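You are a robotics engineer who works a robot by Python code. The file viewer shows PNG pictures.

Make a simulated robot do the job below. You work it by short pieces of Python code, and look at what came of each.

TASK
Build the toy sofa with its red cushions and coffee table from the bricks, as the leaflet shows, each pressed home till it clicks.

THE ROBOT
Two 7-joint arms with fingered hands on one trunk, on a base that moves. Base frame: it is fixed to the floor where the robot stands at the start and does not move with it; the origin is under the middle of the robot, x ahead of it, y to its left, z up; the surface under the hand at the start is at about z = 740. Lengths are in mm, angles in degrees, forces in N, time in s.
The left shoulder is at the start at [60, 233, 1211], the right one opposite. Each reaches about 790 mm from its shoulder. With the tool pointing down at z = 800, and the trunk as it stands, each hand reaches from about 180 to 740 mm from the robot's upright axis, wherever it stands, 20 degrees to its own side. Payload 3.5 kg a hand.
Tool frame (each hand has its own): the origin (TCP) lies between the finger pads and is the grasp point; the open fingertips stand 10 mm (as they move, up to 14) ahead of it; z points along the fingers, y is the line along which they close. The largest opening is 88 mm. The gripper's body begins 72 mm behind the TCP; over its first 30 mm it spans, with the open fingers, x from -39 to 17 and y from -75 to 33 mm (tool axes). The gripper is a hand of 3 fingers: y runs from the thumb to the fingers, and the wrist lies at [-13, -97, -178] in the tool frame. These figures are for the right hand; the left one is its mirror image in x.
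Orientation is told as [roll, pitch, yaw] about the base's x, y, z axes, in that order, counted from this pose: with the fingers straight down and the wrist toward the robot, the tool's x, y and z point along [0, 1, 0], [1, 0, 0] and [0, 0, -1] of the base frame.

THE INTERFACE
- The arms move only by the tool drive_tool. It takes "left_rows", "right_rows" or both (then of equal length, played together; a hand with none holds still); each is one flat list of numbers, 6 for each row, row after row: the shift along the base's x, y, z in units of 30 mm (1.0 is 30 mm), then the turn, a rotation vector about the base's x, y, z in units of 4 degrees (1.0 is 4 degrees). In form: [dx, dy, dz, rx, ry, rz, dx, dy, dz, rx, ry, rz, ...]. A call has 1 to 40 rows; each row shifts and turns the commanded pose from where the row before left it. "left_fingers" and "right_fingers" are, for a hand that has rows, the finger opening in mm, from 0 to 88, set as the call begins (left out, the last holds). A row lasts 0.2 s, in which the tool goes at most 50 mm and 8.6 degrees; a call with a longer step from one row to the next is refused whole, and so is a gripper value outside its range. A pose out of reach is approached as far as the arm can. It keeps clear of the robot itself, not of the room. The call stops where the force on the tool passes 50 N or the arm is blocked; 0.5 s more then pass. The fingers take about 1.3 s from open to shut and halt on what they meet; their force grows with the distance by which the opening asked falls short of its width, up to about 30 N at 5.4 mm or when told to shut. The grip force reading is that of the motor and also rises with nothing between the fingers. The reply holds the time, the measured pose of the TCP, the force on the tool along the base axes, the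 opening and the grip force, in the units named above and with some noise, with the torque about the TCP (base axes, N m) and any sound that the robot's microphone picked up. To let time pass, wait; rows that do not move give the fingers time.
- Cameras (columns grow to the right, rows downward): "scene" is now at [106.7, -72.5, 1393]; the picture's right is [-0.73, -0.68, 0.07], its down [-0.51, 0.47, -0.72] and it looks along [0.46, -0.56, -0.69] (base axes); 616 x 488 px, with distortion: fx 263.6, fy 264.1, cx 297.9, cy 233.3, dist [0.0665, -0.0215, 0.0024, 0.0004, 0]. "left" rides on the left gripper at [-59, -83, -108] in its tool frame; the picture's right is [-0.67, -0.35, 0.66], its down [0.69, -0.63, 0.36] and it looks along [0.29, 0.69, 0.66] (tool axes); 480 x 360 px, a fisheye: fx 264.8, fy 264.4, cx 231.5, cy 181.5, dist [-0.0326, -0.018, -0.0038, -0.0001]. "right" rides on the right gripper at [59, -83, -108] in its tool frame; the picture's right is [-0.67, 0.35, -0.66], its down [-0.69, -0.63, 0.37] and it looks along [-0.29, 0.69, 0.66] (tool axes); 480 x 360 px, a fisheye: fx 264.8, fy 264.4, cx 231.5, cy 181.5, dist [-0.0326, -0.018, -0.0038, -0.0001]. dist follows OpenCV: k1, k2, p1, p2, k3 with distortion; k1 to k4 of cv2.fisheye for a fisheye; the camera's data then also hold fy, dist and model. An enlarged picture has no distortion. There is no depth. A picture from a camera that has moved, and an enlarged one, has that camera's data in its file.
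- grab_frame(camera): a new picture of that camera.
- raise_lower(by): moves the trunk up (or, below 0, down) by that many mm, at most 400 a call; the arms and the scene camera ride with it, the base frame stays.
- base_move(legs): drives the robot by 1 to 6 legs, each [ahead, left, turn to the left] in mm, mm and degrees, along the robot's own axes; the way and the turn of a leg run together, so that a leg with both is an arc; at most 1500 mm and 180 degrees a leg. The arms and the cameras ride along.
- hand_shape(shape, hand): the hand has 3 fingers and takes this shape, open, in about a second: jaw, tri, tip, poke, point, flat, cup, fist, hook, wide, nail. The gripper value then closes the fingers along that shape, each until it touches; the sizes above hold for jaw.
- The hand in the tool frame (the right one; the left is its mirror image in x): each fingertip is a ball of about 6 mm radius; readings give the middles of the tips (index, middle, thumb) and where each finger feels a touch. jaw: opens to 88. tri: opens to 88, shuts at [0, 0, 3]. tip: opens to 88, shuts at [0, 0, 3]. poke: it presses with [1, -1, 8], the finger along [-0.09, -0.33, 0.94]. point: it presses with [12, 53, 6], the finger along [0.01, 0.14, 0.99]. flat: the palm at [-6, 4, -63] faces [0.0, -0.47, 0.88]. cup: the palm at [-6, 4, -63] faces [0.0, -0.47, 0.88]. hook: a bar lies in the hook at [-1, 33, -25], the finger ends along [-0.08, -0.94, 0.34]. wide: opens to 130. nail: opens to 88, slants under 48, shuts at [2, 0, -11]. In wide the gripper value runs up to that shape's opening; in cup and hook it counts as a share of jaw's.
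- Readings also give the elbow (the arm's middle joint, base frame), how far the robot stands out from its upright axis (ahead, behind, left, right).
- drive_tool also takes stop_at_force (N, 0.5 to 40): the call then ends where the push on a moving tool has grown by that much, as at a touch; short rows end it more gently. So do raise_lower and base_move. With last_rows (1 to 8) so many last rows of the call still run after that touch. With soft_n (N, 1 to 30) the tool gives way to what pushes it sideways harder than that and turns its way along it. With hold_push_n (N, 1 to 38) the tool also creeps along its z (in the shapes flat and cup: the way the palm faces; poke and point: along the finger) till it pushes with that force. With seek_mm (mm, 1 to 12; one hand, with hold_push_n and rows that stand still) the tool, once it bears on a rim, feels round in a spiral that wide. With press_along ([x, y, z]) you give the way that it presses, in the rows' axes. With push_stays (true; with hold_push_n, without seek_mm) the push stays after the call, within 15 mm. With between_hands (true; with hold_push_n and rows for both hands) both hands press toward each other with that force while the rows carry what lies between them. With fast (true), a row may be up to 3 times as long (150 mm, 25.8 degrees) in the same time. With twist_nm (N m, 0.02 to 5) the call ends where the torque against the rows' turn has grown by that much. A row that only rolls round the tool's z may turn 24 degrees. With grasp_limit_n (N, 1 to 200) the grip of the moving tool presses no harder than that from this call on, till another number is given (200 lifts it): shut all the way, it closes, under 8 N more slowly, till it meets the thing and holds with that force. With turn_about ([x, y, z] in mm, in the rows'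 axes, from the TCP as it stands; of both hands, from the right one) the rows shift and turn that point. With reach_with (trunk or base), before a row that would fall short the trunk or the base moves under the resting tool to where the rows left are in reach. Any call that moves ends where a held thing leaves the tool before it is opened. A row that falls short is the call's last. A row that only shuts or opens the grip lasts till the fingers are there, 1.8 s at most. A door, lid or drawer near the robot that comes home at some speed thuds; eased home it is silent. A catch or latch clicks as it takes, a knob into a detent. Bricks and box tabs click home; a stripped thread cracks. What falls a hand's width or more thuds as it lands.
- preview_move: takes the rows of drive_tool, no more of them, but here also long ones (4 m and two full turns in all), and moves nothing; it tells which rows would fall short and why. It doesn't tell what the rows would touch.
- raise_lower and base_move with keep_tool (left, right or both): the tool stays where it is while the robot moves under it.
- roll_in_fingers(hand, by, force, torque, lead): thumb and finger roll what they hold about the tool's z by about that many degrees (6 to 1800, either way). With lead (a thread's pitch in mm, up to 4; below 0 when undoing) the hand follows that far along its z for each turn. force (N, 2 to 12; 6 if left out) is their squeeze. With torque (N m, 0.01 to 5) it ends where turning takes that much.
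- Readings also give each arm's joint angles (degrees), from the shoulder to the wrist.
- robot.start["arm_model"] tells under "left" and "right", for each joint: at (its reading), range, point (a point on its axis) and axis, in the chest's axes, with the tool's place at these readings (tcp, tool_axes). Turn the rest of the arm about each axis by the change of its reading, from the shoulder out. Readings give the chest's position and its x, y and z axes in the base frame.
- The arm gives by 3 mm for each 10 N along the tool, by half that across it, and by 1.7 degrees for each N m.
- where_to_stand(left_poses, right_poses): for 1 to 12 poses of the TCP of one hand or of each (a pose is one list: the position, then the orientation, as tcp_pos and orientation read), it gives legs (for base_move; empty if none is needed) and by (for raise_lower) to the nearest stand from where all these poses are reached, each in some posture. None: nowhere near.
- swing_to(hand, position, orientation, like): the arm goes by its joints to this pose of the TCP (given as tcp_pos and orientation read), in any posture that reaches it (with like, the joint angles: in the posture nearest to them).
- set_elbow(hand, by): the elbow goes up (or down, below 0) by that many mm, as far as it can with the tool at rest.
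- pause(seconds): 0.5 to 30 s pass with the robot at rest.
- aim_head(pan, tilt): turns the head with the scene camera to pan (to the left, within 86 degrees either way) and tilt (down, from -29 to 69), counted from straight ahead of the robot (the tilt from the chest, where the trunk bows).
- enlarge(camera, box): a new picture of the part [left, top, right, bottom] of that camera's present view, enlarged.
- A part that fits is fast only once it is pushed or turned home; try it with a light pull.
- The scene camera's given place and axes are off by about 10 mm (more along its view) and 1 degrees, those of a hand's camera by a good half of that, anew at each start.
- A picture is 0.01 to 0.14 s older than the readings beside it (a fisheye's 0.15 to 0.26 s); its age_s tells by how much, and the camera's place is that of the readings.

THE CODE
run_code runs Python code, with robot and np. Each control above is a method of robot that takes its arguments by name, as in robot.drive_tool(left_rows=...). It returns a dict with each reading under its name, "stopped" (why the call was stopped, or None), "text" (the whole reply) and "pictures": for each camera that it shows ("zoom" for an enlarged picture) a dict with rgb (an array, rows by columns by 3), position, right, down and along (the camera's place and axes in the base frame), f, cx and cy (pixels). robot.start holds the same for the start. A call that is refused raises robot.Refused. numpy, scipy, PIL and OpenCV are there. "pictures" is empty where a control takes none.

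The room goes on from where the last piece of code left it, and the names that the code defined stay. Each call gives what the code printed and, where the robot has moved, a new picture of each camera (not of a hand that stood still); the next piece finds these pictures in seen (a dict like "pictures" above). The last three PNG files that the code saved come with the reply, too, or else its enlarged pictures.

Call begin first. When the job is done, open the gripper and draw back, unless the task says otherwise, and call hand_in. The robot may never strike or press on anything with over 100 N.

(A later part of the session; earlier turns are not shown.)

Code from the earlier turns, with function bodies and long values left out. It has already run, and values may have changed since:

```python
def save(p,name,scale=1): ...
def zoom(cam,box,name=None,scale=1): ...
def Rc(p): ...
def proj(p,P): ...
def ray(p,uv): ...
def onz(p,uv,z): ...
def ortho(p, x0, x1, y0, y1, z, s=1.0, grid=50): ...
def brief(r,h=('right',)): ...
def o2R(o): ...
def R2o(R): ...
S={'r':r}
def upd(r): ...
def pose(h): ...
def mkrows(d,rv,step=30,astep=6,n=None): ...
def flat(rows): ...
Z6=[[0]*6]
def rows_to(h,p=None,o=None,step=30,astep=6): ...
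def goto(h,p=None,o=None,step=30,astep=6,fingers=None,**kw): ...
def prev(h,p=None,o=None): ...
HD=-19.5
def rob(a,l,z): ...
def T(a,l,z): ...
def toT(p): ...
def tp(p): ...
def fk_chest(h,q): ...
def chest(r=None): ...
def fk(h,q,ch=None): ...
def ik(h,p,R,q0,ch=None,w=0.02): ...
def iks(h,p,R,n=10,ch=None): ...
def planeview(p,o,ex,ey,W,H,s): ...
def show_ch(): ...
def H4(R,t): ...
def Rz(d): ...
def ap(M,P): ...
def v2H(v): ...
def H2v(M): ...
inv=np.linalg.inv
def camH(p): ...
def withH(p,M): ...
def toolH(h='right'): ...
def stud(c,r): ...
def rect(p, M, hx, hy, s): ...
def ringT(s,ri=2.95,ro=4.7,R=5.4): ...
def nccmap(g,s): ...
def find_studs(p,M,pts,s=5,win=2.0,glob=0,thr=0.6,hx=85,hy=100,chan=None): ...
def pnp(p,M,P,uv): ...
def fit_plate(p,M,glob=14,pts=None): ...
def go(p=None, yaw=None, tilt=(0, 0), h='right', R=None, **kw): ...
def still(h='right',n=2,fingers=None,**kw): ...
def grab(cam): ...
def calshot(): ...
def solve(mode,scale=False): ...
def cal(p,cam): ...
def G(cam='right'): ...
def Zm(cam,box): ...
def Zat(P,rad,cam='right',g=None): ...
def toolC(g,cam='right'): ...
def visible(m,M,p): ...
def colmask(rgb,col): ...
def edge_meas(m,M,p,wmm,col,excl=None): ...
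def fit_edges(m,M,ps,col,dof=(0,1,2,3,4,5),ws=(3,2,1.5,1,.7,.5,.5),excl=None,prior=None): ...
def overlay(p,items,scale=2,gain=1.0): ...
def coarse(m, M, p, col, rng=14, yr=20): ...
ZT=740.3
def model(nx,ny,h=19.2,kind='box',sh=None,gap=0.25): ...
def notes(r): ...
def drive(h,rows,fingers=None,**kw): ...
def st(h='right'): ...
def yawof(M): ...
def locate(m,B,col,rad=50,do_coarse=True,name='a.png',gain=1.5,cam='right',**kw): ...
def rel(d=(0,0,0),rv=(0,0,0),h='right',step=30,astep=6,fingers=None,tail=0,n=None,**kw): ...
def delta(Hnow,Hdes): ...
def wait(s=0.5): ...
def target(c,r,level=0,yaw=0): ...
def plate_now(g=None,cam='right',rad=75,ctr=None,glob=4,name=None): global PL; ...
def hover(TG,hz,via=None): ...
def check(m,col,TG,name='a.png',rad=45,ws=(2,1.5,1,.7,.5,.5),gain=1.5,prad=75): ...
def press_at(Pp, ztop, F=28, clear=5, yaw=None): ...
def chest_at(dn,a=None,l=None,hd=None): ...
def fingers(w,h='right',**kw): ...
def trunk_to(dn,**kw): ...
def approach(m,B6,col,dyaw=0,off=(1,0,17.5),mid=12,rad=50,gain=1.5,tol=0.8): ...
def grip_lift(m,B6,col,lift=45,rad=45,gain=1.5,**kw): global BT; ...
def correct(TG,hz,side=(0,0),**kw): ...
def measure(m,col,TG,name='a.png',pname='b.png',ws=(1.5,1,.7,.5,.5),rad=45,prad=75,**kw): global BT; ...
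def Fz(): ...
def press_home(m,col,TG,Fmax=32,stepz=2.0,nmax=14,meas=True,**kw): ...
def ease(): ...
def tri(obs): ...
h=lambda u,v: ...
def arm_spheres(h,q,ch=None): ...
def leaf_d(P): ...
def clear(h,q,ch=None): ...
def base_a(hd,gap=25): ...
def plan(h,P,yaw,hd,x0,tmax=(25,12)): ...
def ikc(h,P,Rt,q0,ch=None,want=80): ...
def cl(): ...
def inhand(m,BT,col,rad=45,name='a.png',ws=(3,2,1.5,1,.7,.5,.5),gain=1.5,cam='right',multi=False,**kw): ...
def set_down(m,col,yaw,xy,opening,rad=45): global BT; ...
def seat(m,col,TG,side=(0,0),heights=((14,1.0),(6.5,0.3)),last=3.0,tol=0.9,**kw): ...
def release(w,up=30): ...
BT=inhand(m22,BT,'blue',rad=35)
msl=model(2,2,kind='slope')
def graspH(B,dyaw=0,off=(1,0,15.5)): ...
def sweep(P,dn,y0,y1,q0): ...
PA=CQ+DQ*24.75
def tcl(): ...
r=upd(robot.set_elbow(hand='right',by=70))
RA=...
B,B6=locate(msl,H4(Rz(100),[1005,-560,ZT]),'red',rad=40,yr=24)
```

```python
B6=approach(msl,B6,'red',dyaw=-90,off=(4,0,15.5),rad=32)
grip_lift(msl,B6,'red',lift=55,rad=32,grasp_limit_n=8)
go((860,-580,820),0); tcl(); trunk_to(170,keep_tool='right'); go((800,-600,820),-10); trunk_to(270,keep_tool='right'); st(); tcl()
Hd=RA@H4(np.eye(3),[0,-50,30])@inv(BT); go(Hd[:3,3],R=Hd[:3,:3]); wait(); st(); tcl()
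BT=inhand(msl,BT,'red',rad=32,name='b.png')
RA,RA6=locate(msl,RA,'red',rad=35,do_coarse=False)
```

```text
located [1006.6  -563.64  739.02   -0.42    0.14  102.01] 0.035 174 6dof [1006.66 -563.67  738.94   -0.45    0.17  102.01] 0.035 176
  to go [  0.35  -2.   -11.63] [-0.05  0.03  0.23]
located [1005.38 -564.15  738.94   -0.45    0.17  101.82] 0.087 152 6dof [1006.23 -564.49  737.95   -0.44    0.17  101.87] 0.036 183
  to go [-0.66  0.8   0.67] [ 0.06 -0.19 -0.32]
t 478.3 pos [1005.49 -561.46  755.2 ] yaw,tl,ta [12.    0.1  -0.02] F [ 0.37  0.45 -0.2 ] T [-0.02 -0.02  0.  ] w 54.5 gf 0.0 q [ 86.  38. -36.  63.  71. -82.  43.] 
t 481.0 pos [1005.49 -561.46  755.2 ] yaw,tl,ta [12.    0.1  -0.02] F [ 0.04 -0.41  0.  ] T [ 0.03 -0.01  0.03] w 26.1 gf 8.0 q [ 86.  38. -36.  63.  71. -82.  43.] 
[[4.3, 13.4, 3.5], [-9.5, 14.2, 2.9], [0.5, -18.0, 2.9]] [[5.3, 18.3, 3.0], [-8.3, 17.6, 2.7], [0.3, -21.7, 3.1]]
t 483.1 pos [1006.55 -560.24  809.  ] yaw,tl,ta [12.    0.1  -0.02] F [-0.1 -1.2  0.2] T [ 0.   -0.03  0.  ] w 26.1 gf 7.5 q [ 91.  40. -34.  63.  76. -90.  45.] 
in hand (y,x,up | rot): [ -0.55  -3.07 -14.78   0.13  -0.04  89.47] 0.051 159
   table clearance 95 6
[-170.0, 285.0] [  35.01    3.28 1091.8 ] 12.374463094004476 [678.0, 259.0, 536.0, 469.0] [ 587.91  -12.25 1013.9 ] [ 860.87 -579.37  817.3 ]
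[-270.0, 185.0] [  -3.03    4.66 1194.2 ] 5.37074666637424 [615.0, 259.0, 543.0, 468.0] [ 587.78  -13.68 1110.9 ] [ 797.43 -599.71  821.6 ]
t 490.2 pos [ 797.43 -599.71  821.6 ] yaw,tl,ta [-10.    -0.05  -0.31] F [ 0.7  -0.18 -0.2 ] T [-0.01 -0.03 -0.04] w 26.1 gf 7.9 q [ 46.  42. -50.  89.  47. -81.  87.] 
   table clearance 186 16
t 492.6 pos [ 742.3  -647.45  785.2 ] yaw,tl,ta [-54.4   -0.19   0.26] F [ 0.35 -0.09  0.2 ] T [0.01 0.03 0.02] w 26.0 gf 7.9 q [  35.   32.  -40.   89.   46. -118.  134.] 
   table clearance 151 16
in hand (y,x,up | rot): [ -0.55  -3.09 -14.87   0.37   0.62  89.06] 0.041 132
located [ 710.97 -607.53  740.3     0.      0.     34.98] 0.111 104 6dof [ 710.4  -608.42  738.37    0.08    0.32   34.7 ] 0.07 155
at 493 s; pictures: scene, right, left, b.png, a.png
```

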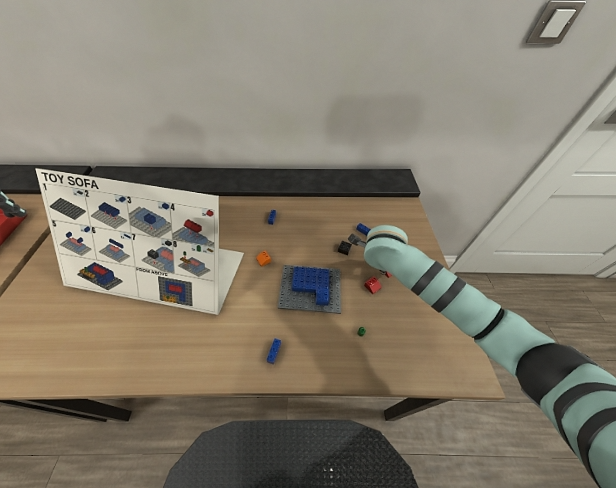

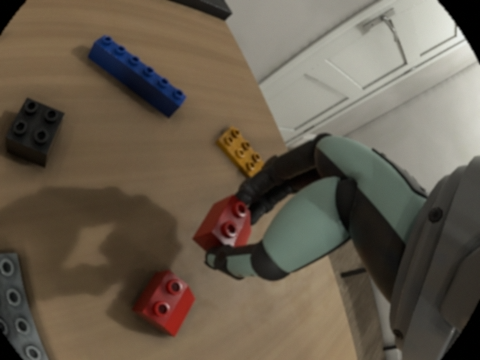

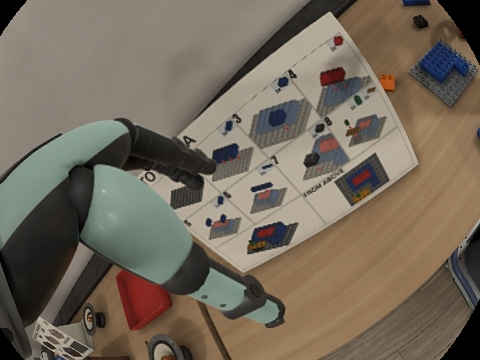

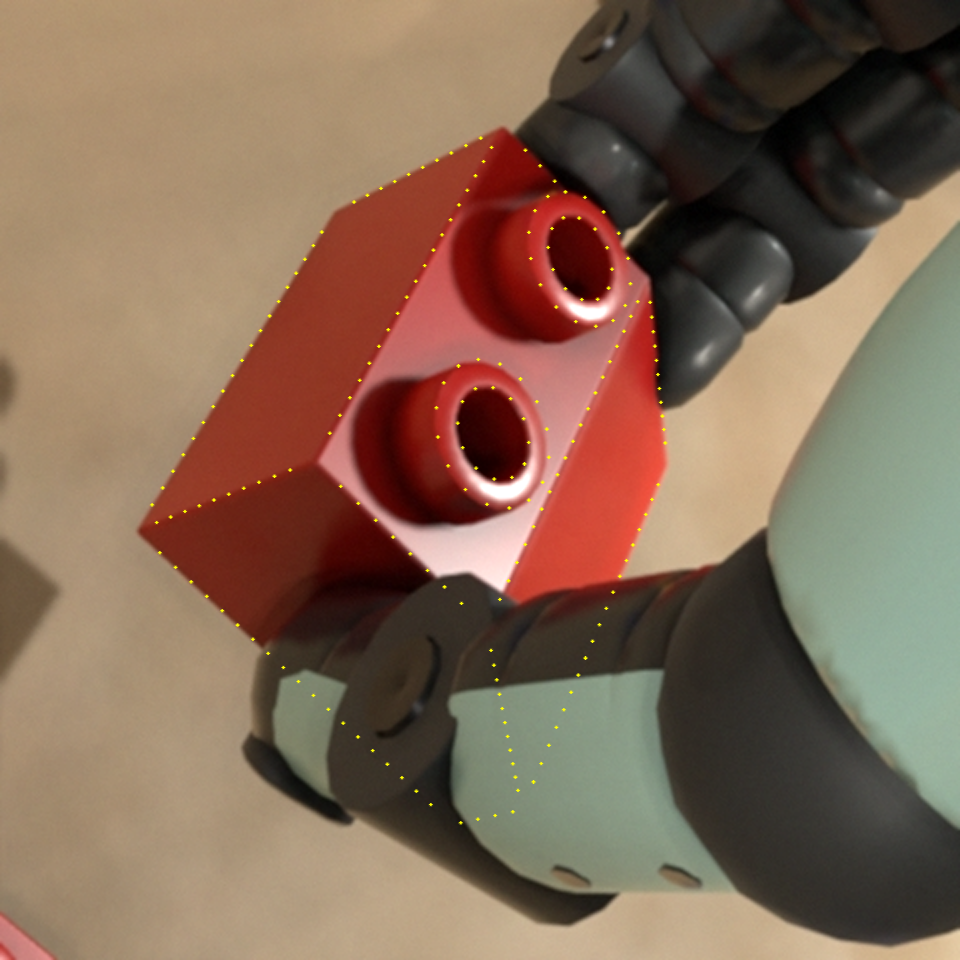

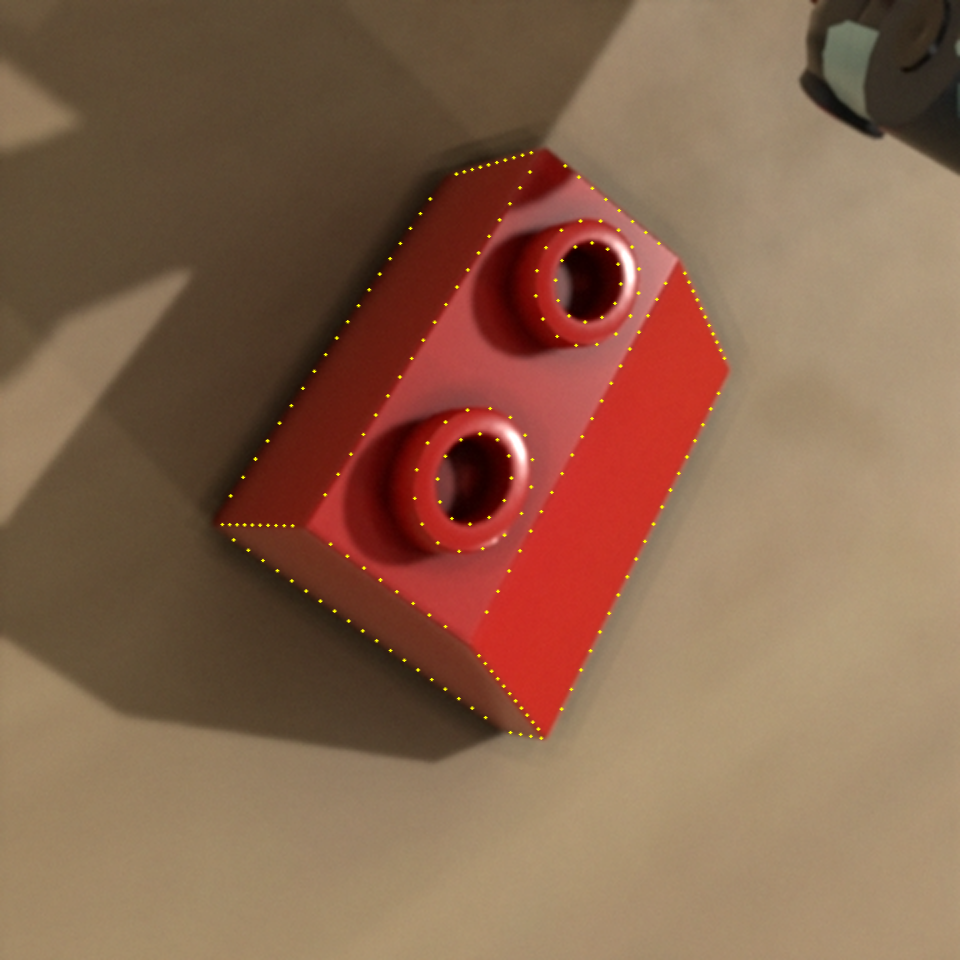

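```python
def relAB(): 
    global RA,RA6,BT
    BT=inhand(msl,BT,'red',rad=32,name='b.png',ws=(1.5,1,.7,.5)); Ht=toolC(S['g'])
    RA,RA6=locate(msl,RA6,'red',rad=35,do_coarse=False)
    A=H4(Rz(yawof(RA6)),RA6[:3,3]); print('B in A',H2v(inv(A)@Ht@BT)); return Ht,A
for hz in (10,3):
    Ht,A=relAB(); d,rv=delta(Ht,A@H4(np.eye(3),[0,-49.5,hz])@inv(BT)); rel(d,rv,step=8,tail=2); wait(); st()
Ht,A=relAB(); d,rv=delta(Ht,A@H4(np.eye(3),[0,-49.5,0.2])@inv(BT)); rel(d,rv,step=2,tail=2); wait(); st()
Ht,A=relAB()
```

```text
in hand (y,x,up | rot): [ -0.44  -3.11 -15.03   0.38   0.62  89.06] 0.04 128
located [ 710.41 -608.41  738.37    0.08    0.32   34.69] 0.072 148 6dof [ 710.4  -608.42  738.33    0.09    0.33   34.69] 0.07 154
B in A [  2.89 -50.96  32.38   0.6   -0.69  -0.21]
t 494.2 pos [ 740.12 -649.39  763.8 ] yaw,tl,ta [-54.5   -0.12  -1.02] F [0.53 0.61 0.  ] T [ 0.03 -0.02  0.  ] w 26.0 gf 8.5 q [  35.   31.  -42.   86.   42. -114.  134.] 
in hand (y,x,up | rot): [ -0.68  -2.97 -14.8    0.63   0.5   89.3 ] 0.067 140
located [ 710.84 -610.57  738.32    0.09    0.33   34.74] 0.079 151 6dof [ 710.83 -610.64  738.26   -0.03    0.37   34.73] 0.076 153
B in A [  0.32 -49.44   9.87  -0.41  -0.21  -0.02]
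t 495.4 pos [ 739.16 -648.78  756.4 ] yaw,tl,ta [-54.6    0.45  -0.57] F [ 0.4   0.36 -0.3 ] T [ 0.03 -0.01  0.01] w 25.3 gf 7.6 q [  35.   31.  -44.   85.   43. -112.  134.] 
in hand (y,x,up | rot): [ -1.07  -3.45 -14.56  -1.86   0.51  90.58] 0.051 140
located [ 710.66 -609.55  738.26   -0.03    0.37   34.73] 0.069 143 6dof [ 710.78 -609.3   738.72    0.02    0.41   34.79] 0.066 147
B in A [ -1.6  -48.13   3.16   0.4    2.53   1.28]
t 496.8 pos [ 741.19 -647.    754.2 ] yaw,tl,ta [-55.39  -1.69   0.19] F [0.45 1.43 0.4 ] T [ 0.02 -0.    0.02] w 25.3 gf 7.1 q [  35.   32.  -44.   85.   41. -110.  135.] 
in hand (y,x,up | rot): [ -0.33  -3.68 -15.21  -1.56   0.29  90.53] 0.064 134
located [ 710.8  -609.64  738.72    0.02    0.41   34.84] 0.08 156 6dof [ 710.58 -610.12  737.98   -0.19    0.47   34.65] 0.062 159
B in A [  0.4  -50.22  -0.31  -0.58   0.1    0.44]
at 497 s; pictures: scene, right, b.png, a.png
```

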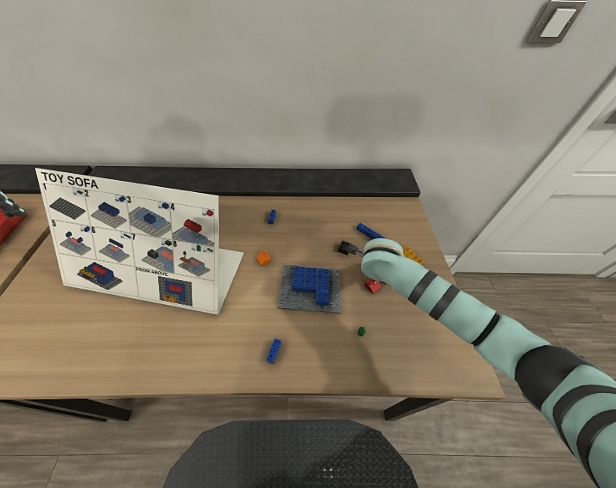

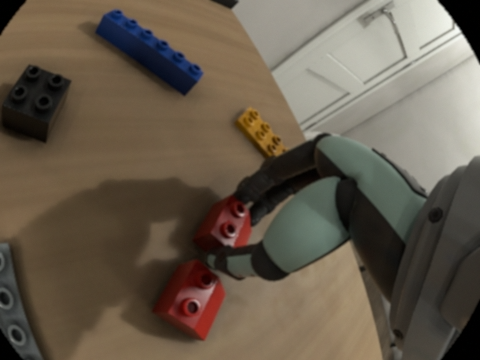

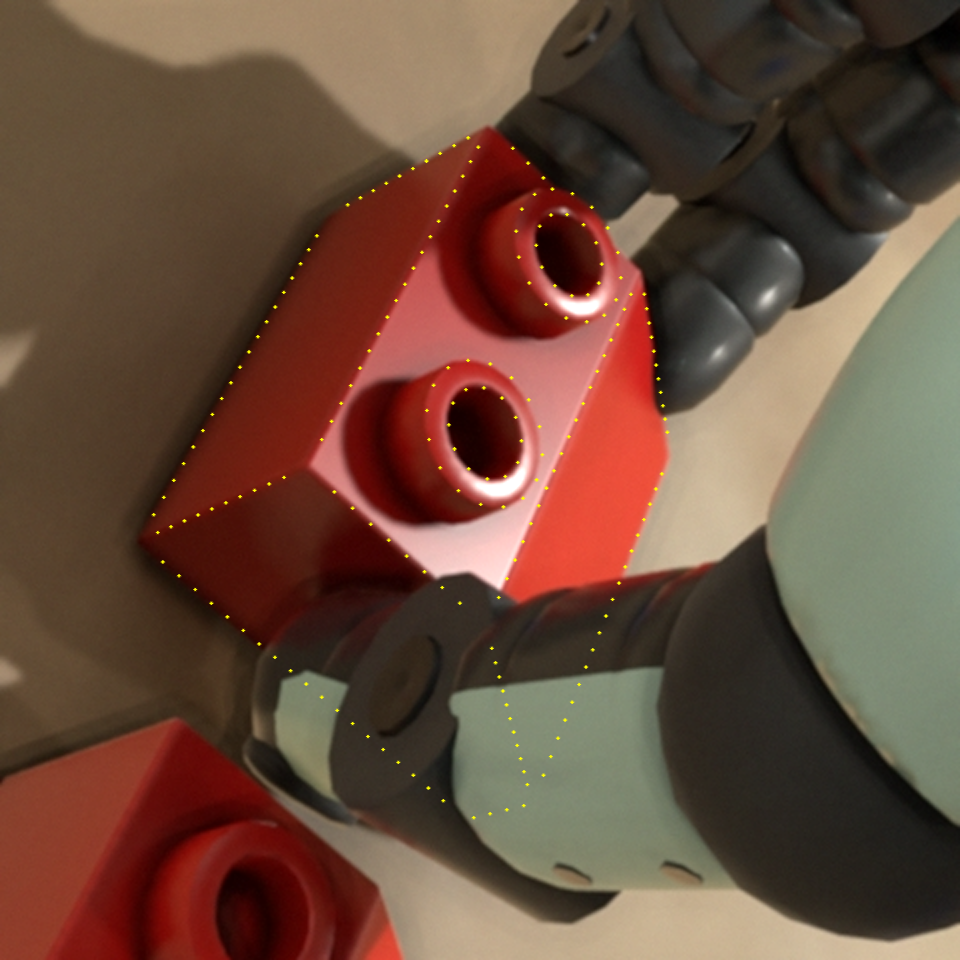

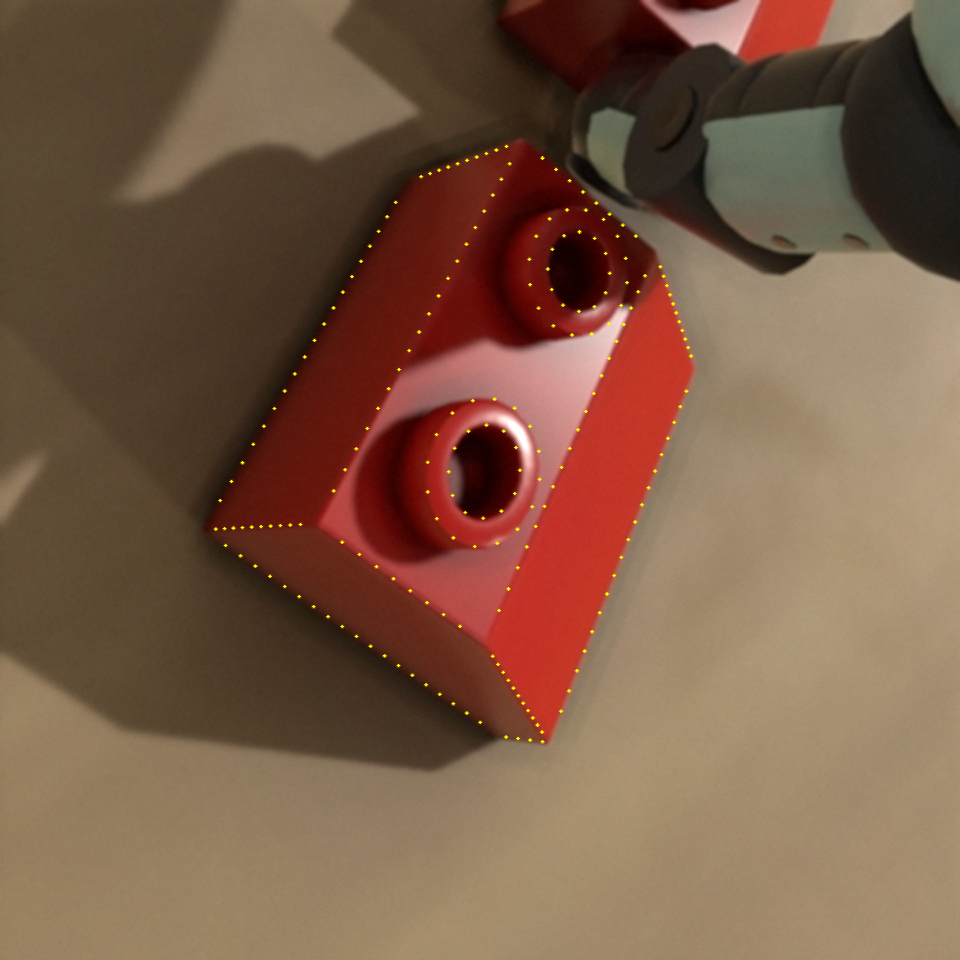

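```python
rel([0,0,-0.8],tail=2); st(); still(n=1,fingers=38); rel([0,0,60],step=8); wait()
RB=RA@H4(np.eye(3),[0,-50,0]); RB[2,3]=ZT
C=(RA[:3,3]+RB[:3,3])/2
go((C[0],C[1],830),0,fingers=88); trunk_to(220,keep_tool='right'); go((C[0],C[1],820),60); print(prev('right',T(C[0],C[1],760),[0,0,HD+125]))
go((C[0],C[1],795),124.7); wait(); st(); tcl()
RA,RA6=locate(msl,RA,'red',rad=35,do_coarse=False,name='b.png'); RB,RB6=locate(msl,RB,'red',rad=35,do_coarse=False)
print('B in A',H2v(inv(RA6)@RB6),H2v(inv(RA)@RB))
```

```text
t 497.5 pos [ 741.19 -647.    754.1 ] yaw,tl,ta [-55.39  -1.69   0.19] F [0.25 0.19 0.4 ] T [ 0.01 -0.01  0.02] w 25.3 gf 8.3 q [  35.   32.  -44.   85.   41. -110.  135.] 
[-220.0, 235.0] [  13.69    3.58 1144.1 ] 8.418358499436636 [558.0, 259.0, 523.0, 545.0] [ 588.37  -13.26 1062.6 ] [ 725.93 -631.18  830.  ]
every row is in reach
right fingertips at the last pose, as now bent (base frame): [[455.0, -791.0, 758.0], [468.0, -785.0, 758.0], [486.0, -884.0, 760.0]]
t 511.0 pos [ 724.26 -631.56  795.3 ] yaw,tl,ta [124.8   -0.09  -0.3 ] F [-0.62 -0.64  0.8 ] T [0.01 0.01 0.01] w 80.8 gf 0.1 q [  57.   49.  -52.   69.  139. -106.  -68.] 
   table clearance 161 16
located [ 711.17 -609.91  738.71    0.01    0.41   34.44] 0.093 59 6dof [ 711.14 -608.95  737.64    0.27   -0.5    34.42] 0.081 65
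located [ 740.56 -648.55  740.29    0.01    0.41   34.6 ] 0.085 70 6dof [ 739.82 -646.09  737.68    3.63    1.88   35.79] 0.034 92
B in A [  2.67 -46.85   0.1    3.85   1.26   1.37] [  2.37 -48.48   1.7    0.    -0.     0.16]
at 512 s; pictures: scene, right, left, b.png, a.png
```

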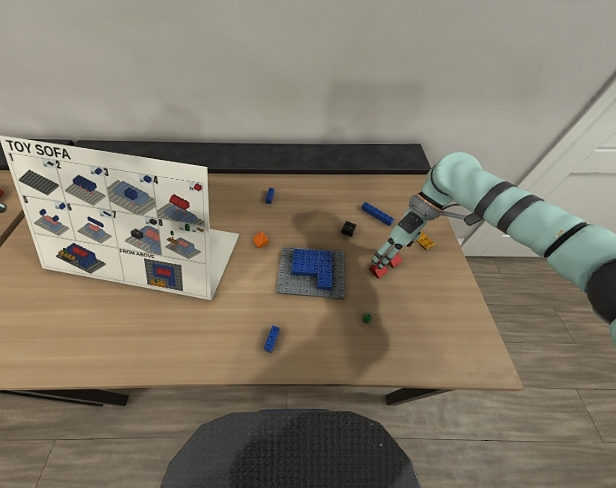

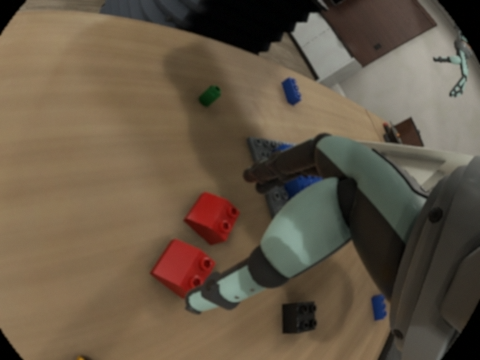

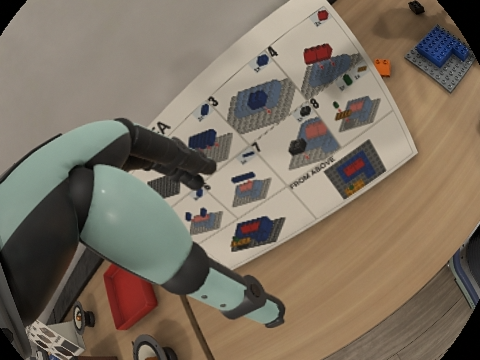

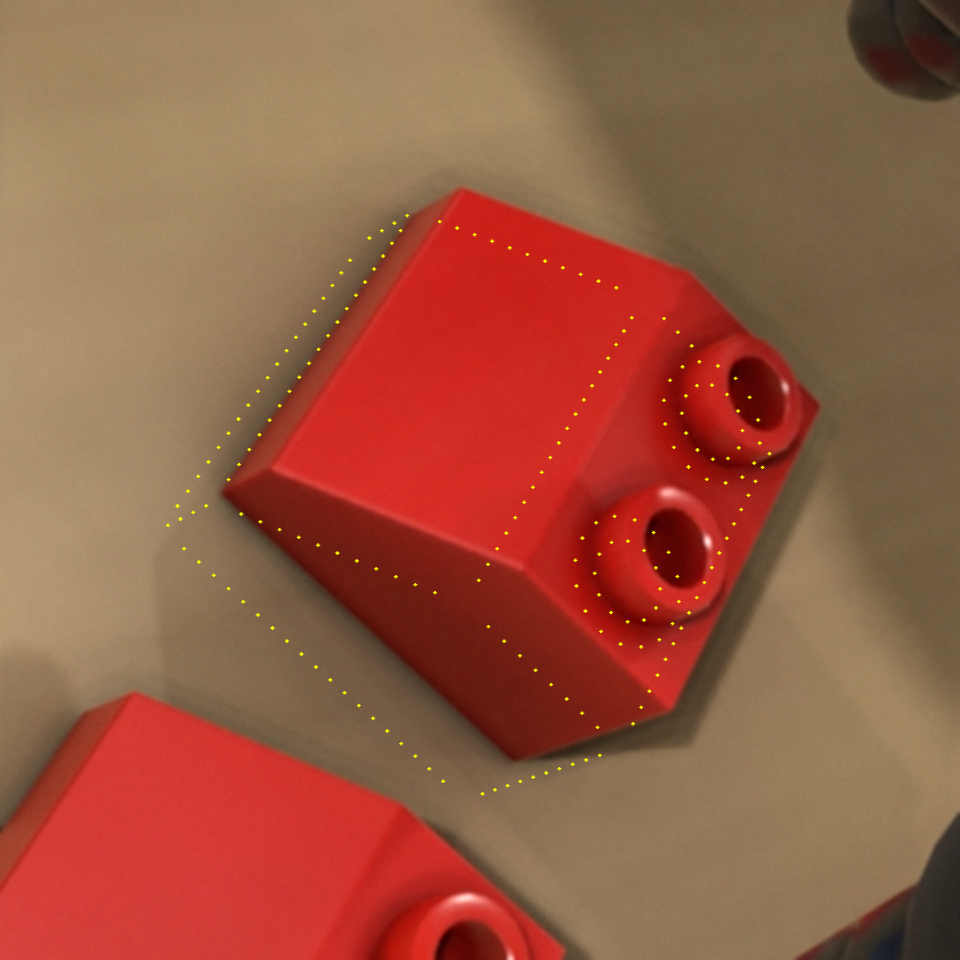

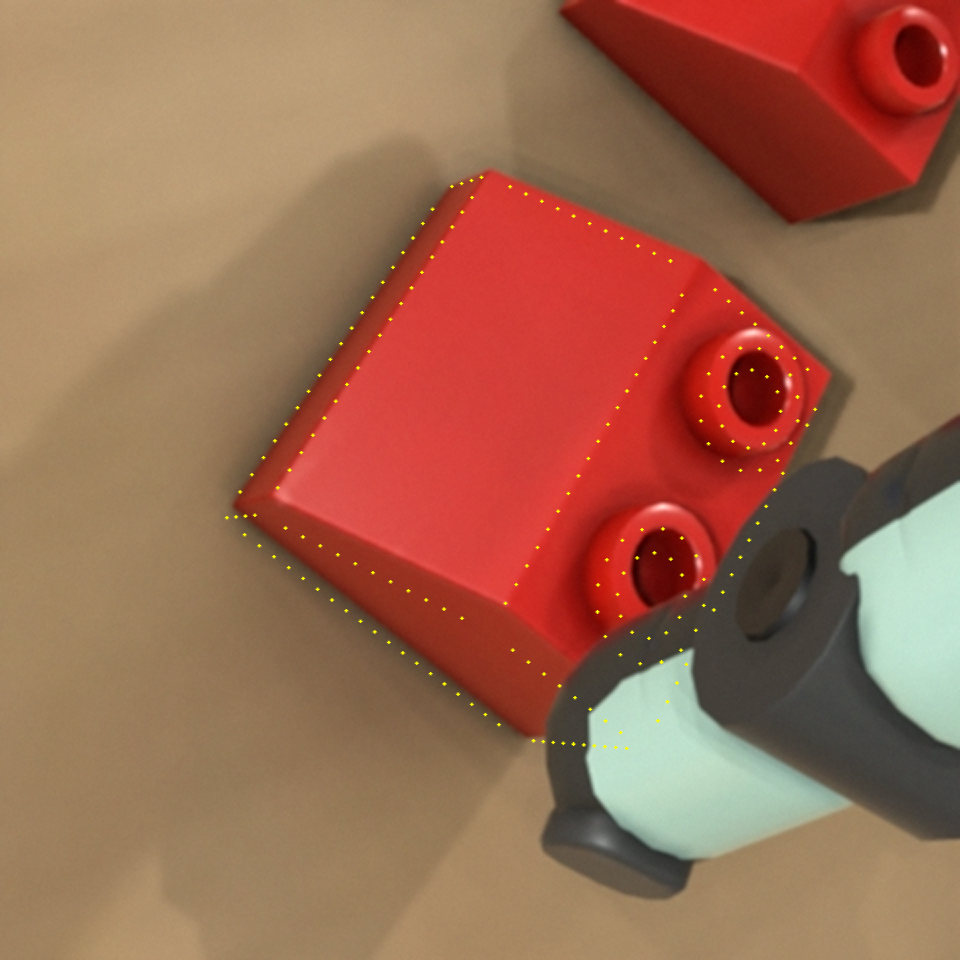

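```python
def locate(m,B,col,rad=50,do_coarse=True,name='a.png',gain=1.5,cam='right',**kw):
    z=Zat(B[:3,3]+[0,0,10],rad,cam); B=H4(Rz(yawof(B)),B[:3,3])
    starts=[B]
    if do_coarse: starts.append(coarse(m,B,z,col,**kw))
    else: starts.append(coarse(m,B,z,col,rng=6,yr=4))
    best=None
    for k in range(4):
        M0=starts[k] if k<2 else best[0]@v2H(np.r_[np.random.randn(3)*.9,np.random.randn(3)*.7])
        if k<2: M0=fit_edges(m,M0,z,col,dof=(0,1,5),ws=(3,2,1.5))[0]
        c=fit_edges(m,M0,z,col,ws=(2,1.5,1,.7,.5,.5))
        if best is None or c[2]>best[2]+3: best=c
    B6,e6,n6=best
    print('located',H2v(B6),round(e6,3),n6)
    save(overlay(z,[(m,B6)],2,gain),name); S['z']=z
    return H4(Rz(yawof(B6)),B6[:3,3]),B6
RA[2,3]=739; RB[2,3]=739
RA,RA6=locate(msl,RA,'red',rad=35,do_coarse=False,name='b.png'); RB,RB6=locate(msl,RB,'red',rad=35,do_coarse=False)
print('B in A',H2v(inv(RA)@RB))
```

```text
located [ 709.76 -603.69  737.83    0.2     0.07   34.59] 0.057 177
located [ 739.59 -645.84  738.01    0.13    0.04   34.45] 0.035 170
B in A [  0.62 -51.64   0.18   0.     0.    -0.14]
at 515 s; pictures: b.png, a.png
```

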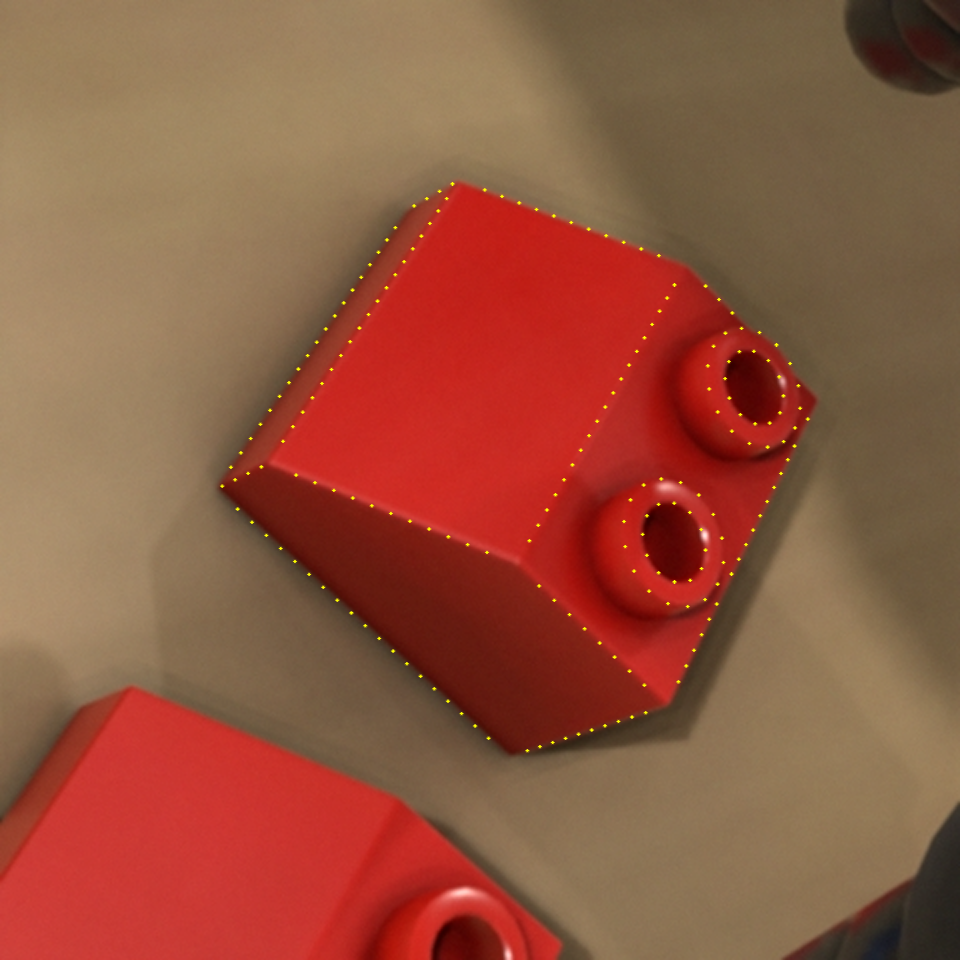

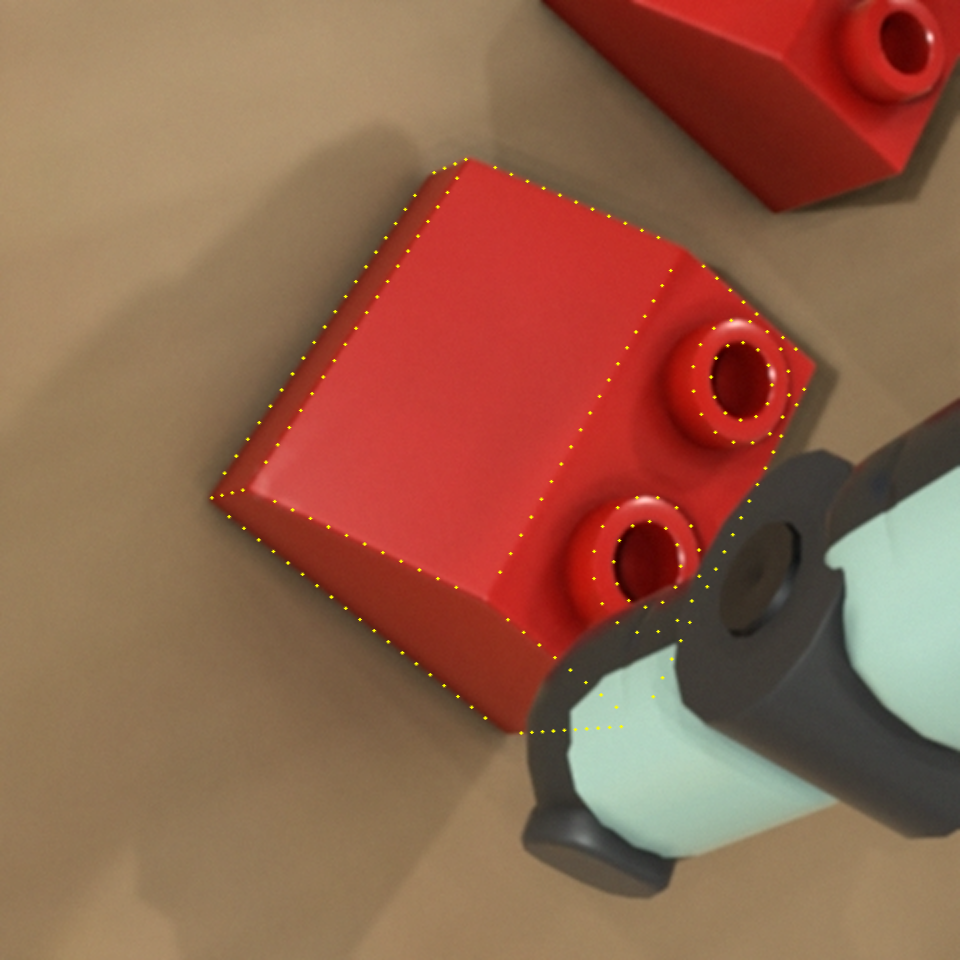

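```python
print(S['r']['right_fingertips'])
rel([0,0,15])
r=upd(robot.hand_shape(shape='wide',hand='right')); notes(r); print(r['right_fingertips'],r['right_grip_width'])
for w in (112,96,80,63,98):
    r=fingers(w); wait(); print(w,S['r']['right_fingertips'],S['r']['right_grip_width'])
```

```text
[[5.0, 47.7, 2.7], [-8.8, 50.1, 3.1], [0.3, -49.8, 0.6]]
[[5.5, 68.5, -7.6], [-9.0, 69.9, -10.2], [0.0, -70.7, -12.1]] 119.4
112 [[4.9, 62.1, -5.4], [-9.0, 61.2, -3.6], [0.4, -62.3, -6.0]] 111.5
96 [[4.6, 54.0, 0.8], [-8.3, 53.7, 0.7], [-0.2, -53.9, -1.3]] 96.7
80 [[4.9, 46.0, 2.6], [-9.2, 46.2, 3.9], [-0.2, -45.7, 3.1]] 80.3
63 [[4.7, 37.3, 4.2], [-8.3, 37.5, 3.3], [-0.5, -37.9, 2.8]] 64.8
98 [[4.8, 54.2, 0.0], [-9.2, 54.6, 1.1], [0.8, -54.8, -0.9]] 96.8
at 529 s; pictures: scene, right
```

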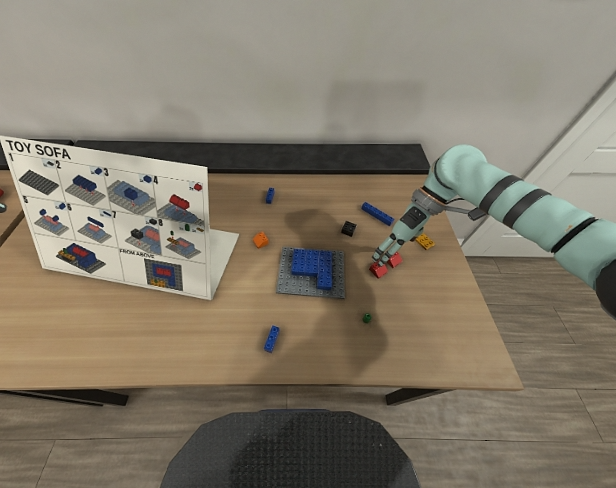

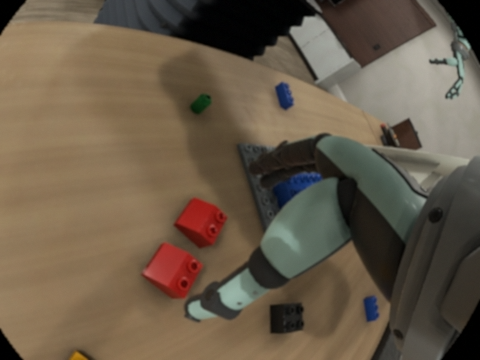

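```python
def bothAB(name='a.png'):
    global RA,RB,RA6,RB6
    RA,RA6=locate(msl,RA,'red',rad=35,do_coarse=False,name='b.png'); RB,RB6=locate(msl,RB,'red',rad=35,do_coarse=False,name=name)
    print('B in A',H2v(inv(RA)@RB))
    return H4(Rz((yawof(RA)+yawof(RB))/2),(RA[:3,3]+RB[:3,3])/2)
Pm=bothAB(); off=(-2,0,16.3)
d,rv=delta(toolC(S['z']),graspH(Pm,90,off)); rel([d[0],d[1],0],rv); rel([0,0,d[2]+14],step=8,stop_at_force=4); wait()
Pm=bothAB(); d,rv=delta(toolC(S['z']),graspH(Pm,90,off)); print(d,rv); rel(d,rv,step=3,stop_at_force=4); wait()
Pm=bothAB(); d,rv=delta(toolC(S['z']),graspH(Pm,90,off)); print(d,rv)
if np.abs(d).max()>.6:
    rel(d,rv,tail=2); wait(); Pm=bothAB(); d,rv=delta(toolC(S['z']),graspH(Pm,90,off)); print(d,rv)
st(); print(S['r'].get('right_touch'))
```

```text
located [ 710.63 -603.65  738.67    0.38   -0.1    34.48] 0.062 183
located [ 740.46 -645.74  738.89    0.26   -0.25   34.35] 0.042 207
B in A [  0.75 -51.58   0.22   0.     0.    -0.14]
located [ 710.38 -602.95  740.17   -0.02    0.33   34.6 ] 0.055 168
located [ 740.28 -645.09  740.48    0.14    0.23   34.6 ] 0.028 155
B in A [  0.69 -51.66   0.31   0.     0.     0.  ]
[  0.19  -0.38 -12.95] [-0.19  0.14 -0.12]
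located [ 710.05 -603.58  739.77   -0.12    0.37   34.54] 0.051 161
located [ 739.79 -645.46  739.75    0.06    0.33   34.64] 0.026 142
B in A [  0.75 -51.36  -0.02   0.     0.     0.1 ]
[ 0.19  0.35 -1.38] [ 0.22 -0.02  0.19]
located [ 709.68 -603.42  738.87   -0.07    0.24   34.65] 0.054 165
located [ 739.47 -645.31  738.9     0.09    0.24   34.7 ] 0.027 142
B in A [  0.69 -51.4    0.03   0.     0.     0.05]
[0.2  0.13 0.15] [0.17 0.06 0.22]
t 535.1 pos [ 725.97 -622.9   755.2 ] yaw,tl,ta [124.5   -0.03  -0.22] F [-0.77  0.37  0.5 ] T [-0.01 -0.    0.  ] w 96.8 gf 0.0 q [  56.   44.  -52.   62.  135. -104.  -73.] 
None
at 535 s; pictures: scene, right, b.png, a.png
```

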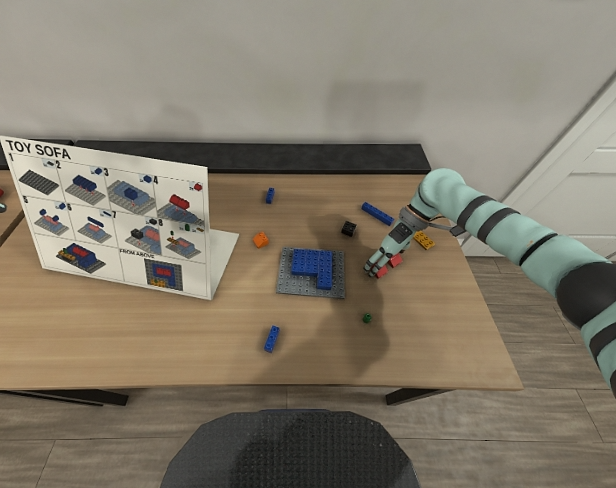

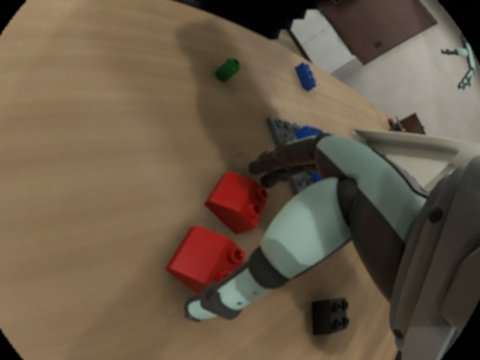

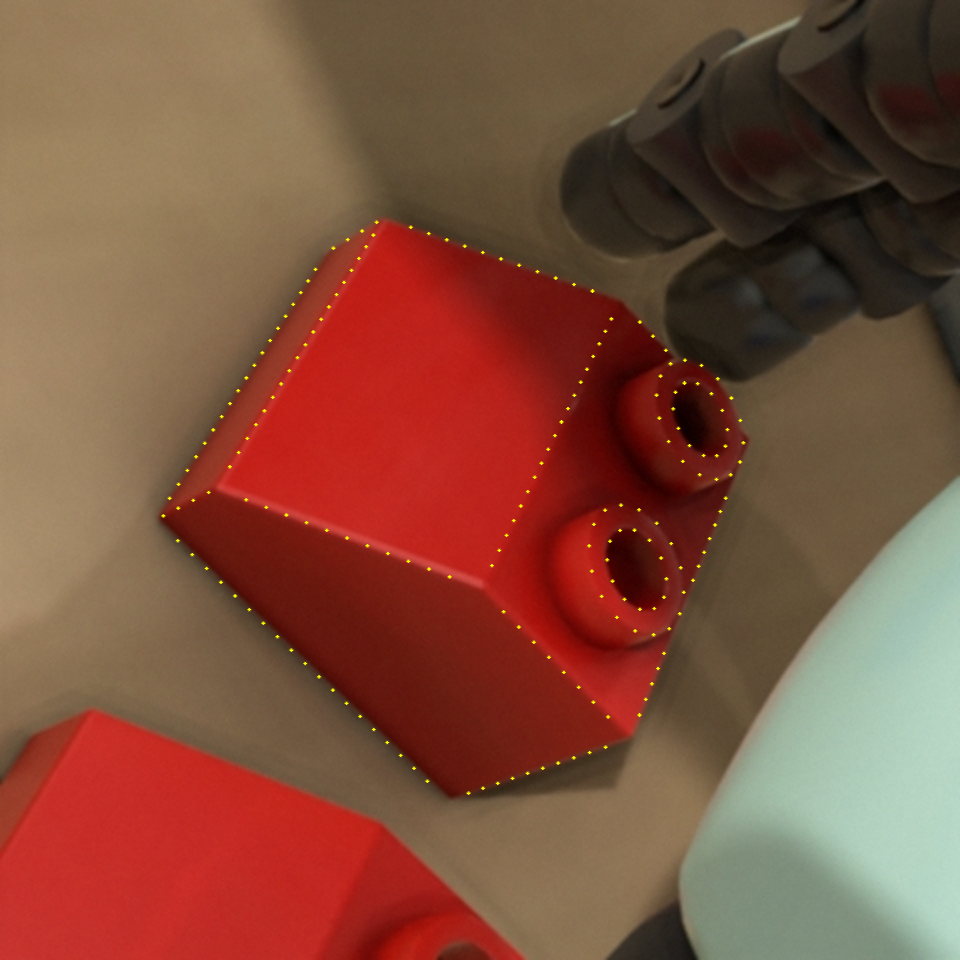

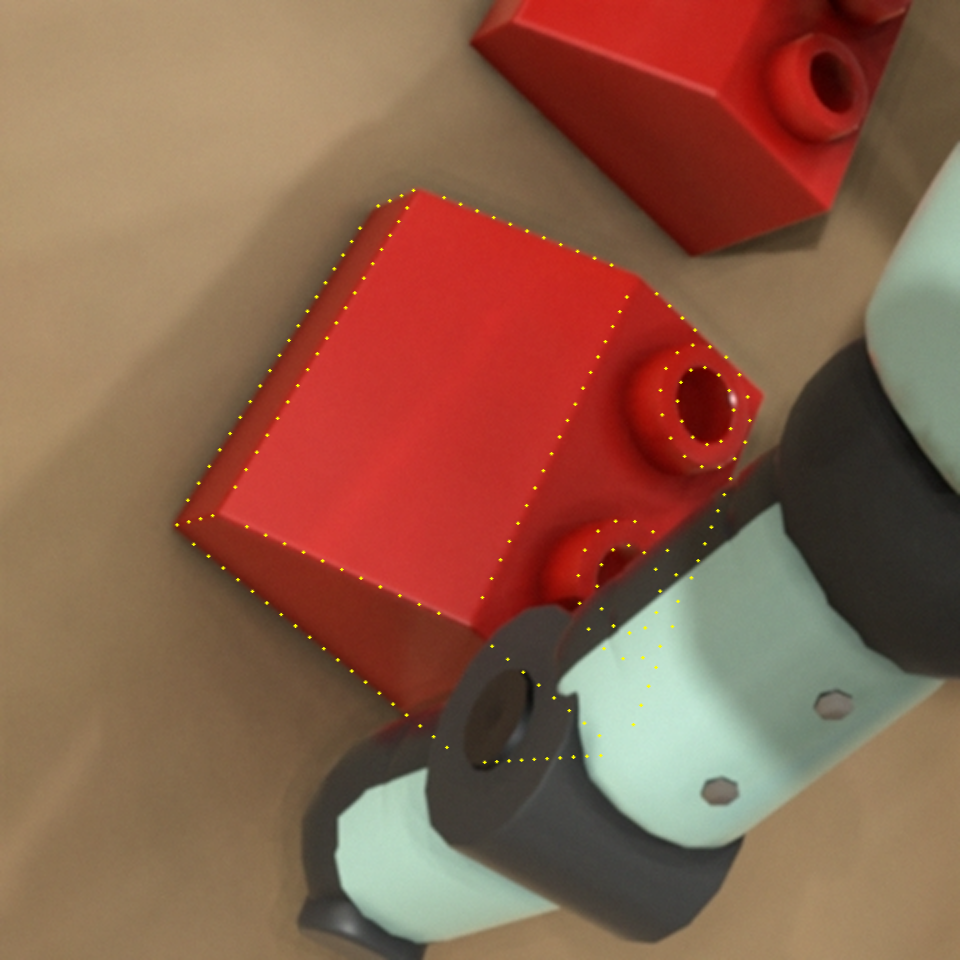

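```python
rel(rv=[0,0,1.2],tail=1)
for w,mv in ((84,0),(76,3.5),(69,3.5)):
    drive('right',Z6,w,grasp_limit_n=6); wait(); print(w,S['r']['right_grip_width'],S['r']['right_fingertips'])
    RA=RA@H4(np.eye(3),[0,-mv,0]); RB=RB@H4(np.eye(3),[0,mv,0]); Pm=bothAB()
```

```text
84 80.3 [[4.8, 47.5, 3.3], [-9.0, 48.1, 2.2], [-0.1, -47.1, 2.1]]
located [ 710.38 -605.16  739.5    -0.1     0.29   34.98] 0.056 163
located [ 728.62 -631.97  740.38   -3.11   -0.63   34.07] 0.052 79
B in A [ -0.42 -32.42   0.88   0.     0.    -0.91]
76 75.2 [[5.1, 43.8, 4.0], [-8.9, 44.5, 2.8], [-0.3, -44.4, 2.2]]
located [ 714.4  -609.74  739.77   -1.38    0.59   35.24] 0.073 139
located [ 726.76 -630.05  740.21   -0.76    0.4    35.58] 0.051 88
B in A [ -1.62 -23.72   0.44   0.     0.     0.34]
69 68.5 [[5.6, 40.1, 3.1], [-8.8, 40.5, 3.4], [-0.5, -40.9, 2.6]]
located [ 714.32 -609.6   739.63   -1.36    0.58   35.22] 0.076 139
located [ 724.71 -626.9   739.89   -2.22   -0.23   34.67] 0.075 92
B in A [ -1.49 -20.12   0.26   0.     0.    -0.54]
at 541 s; pictures: scene, right, b.png, a.png
```

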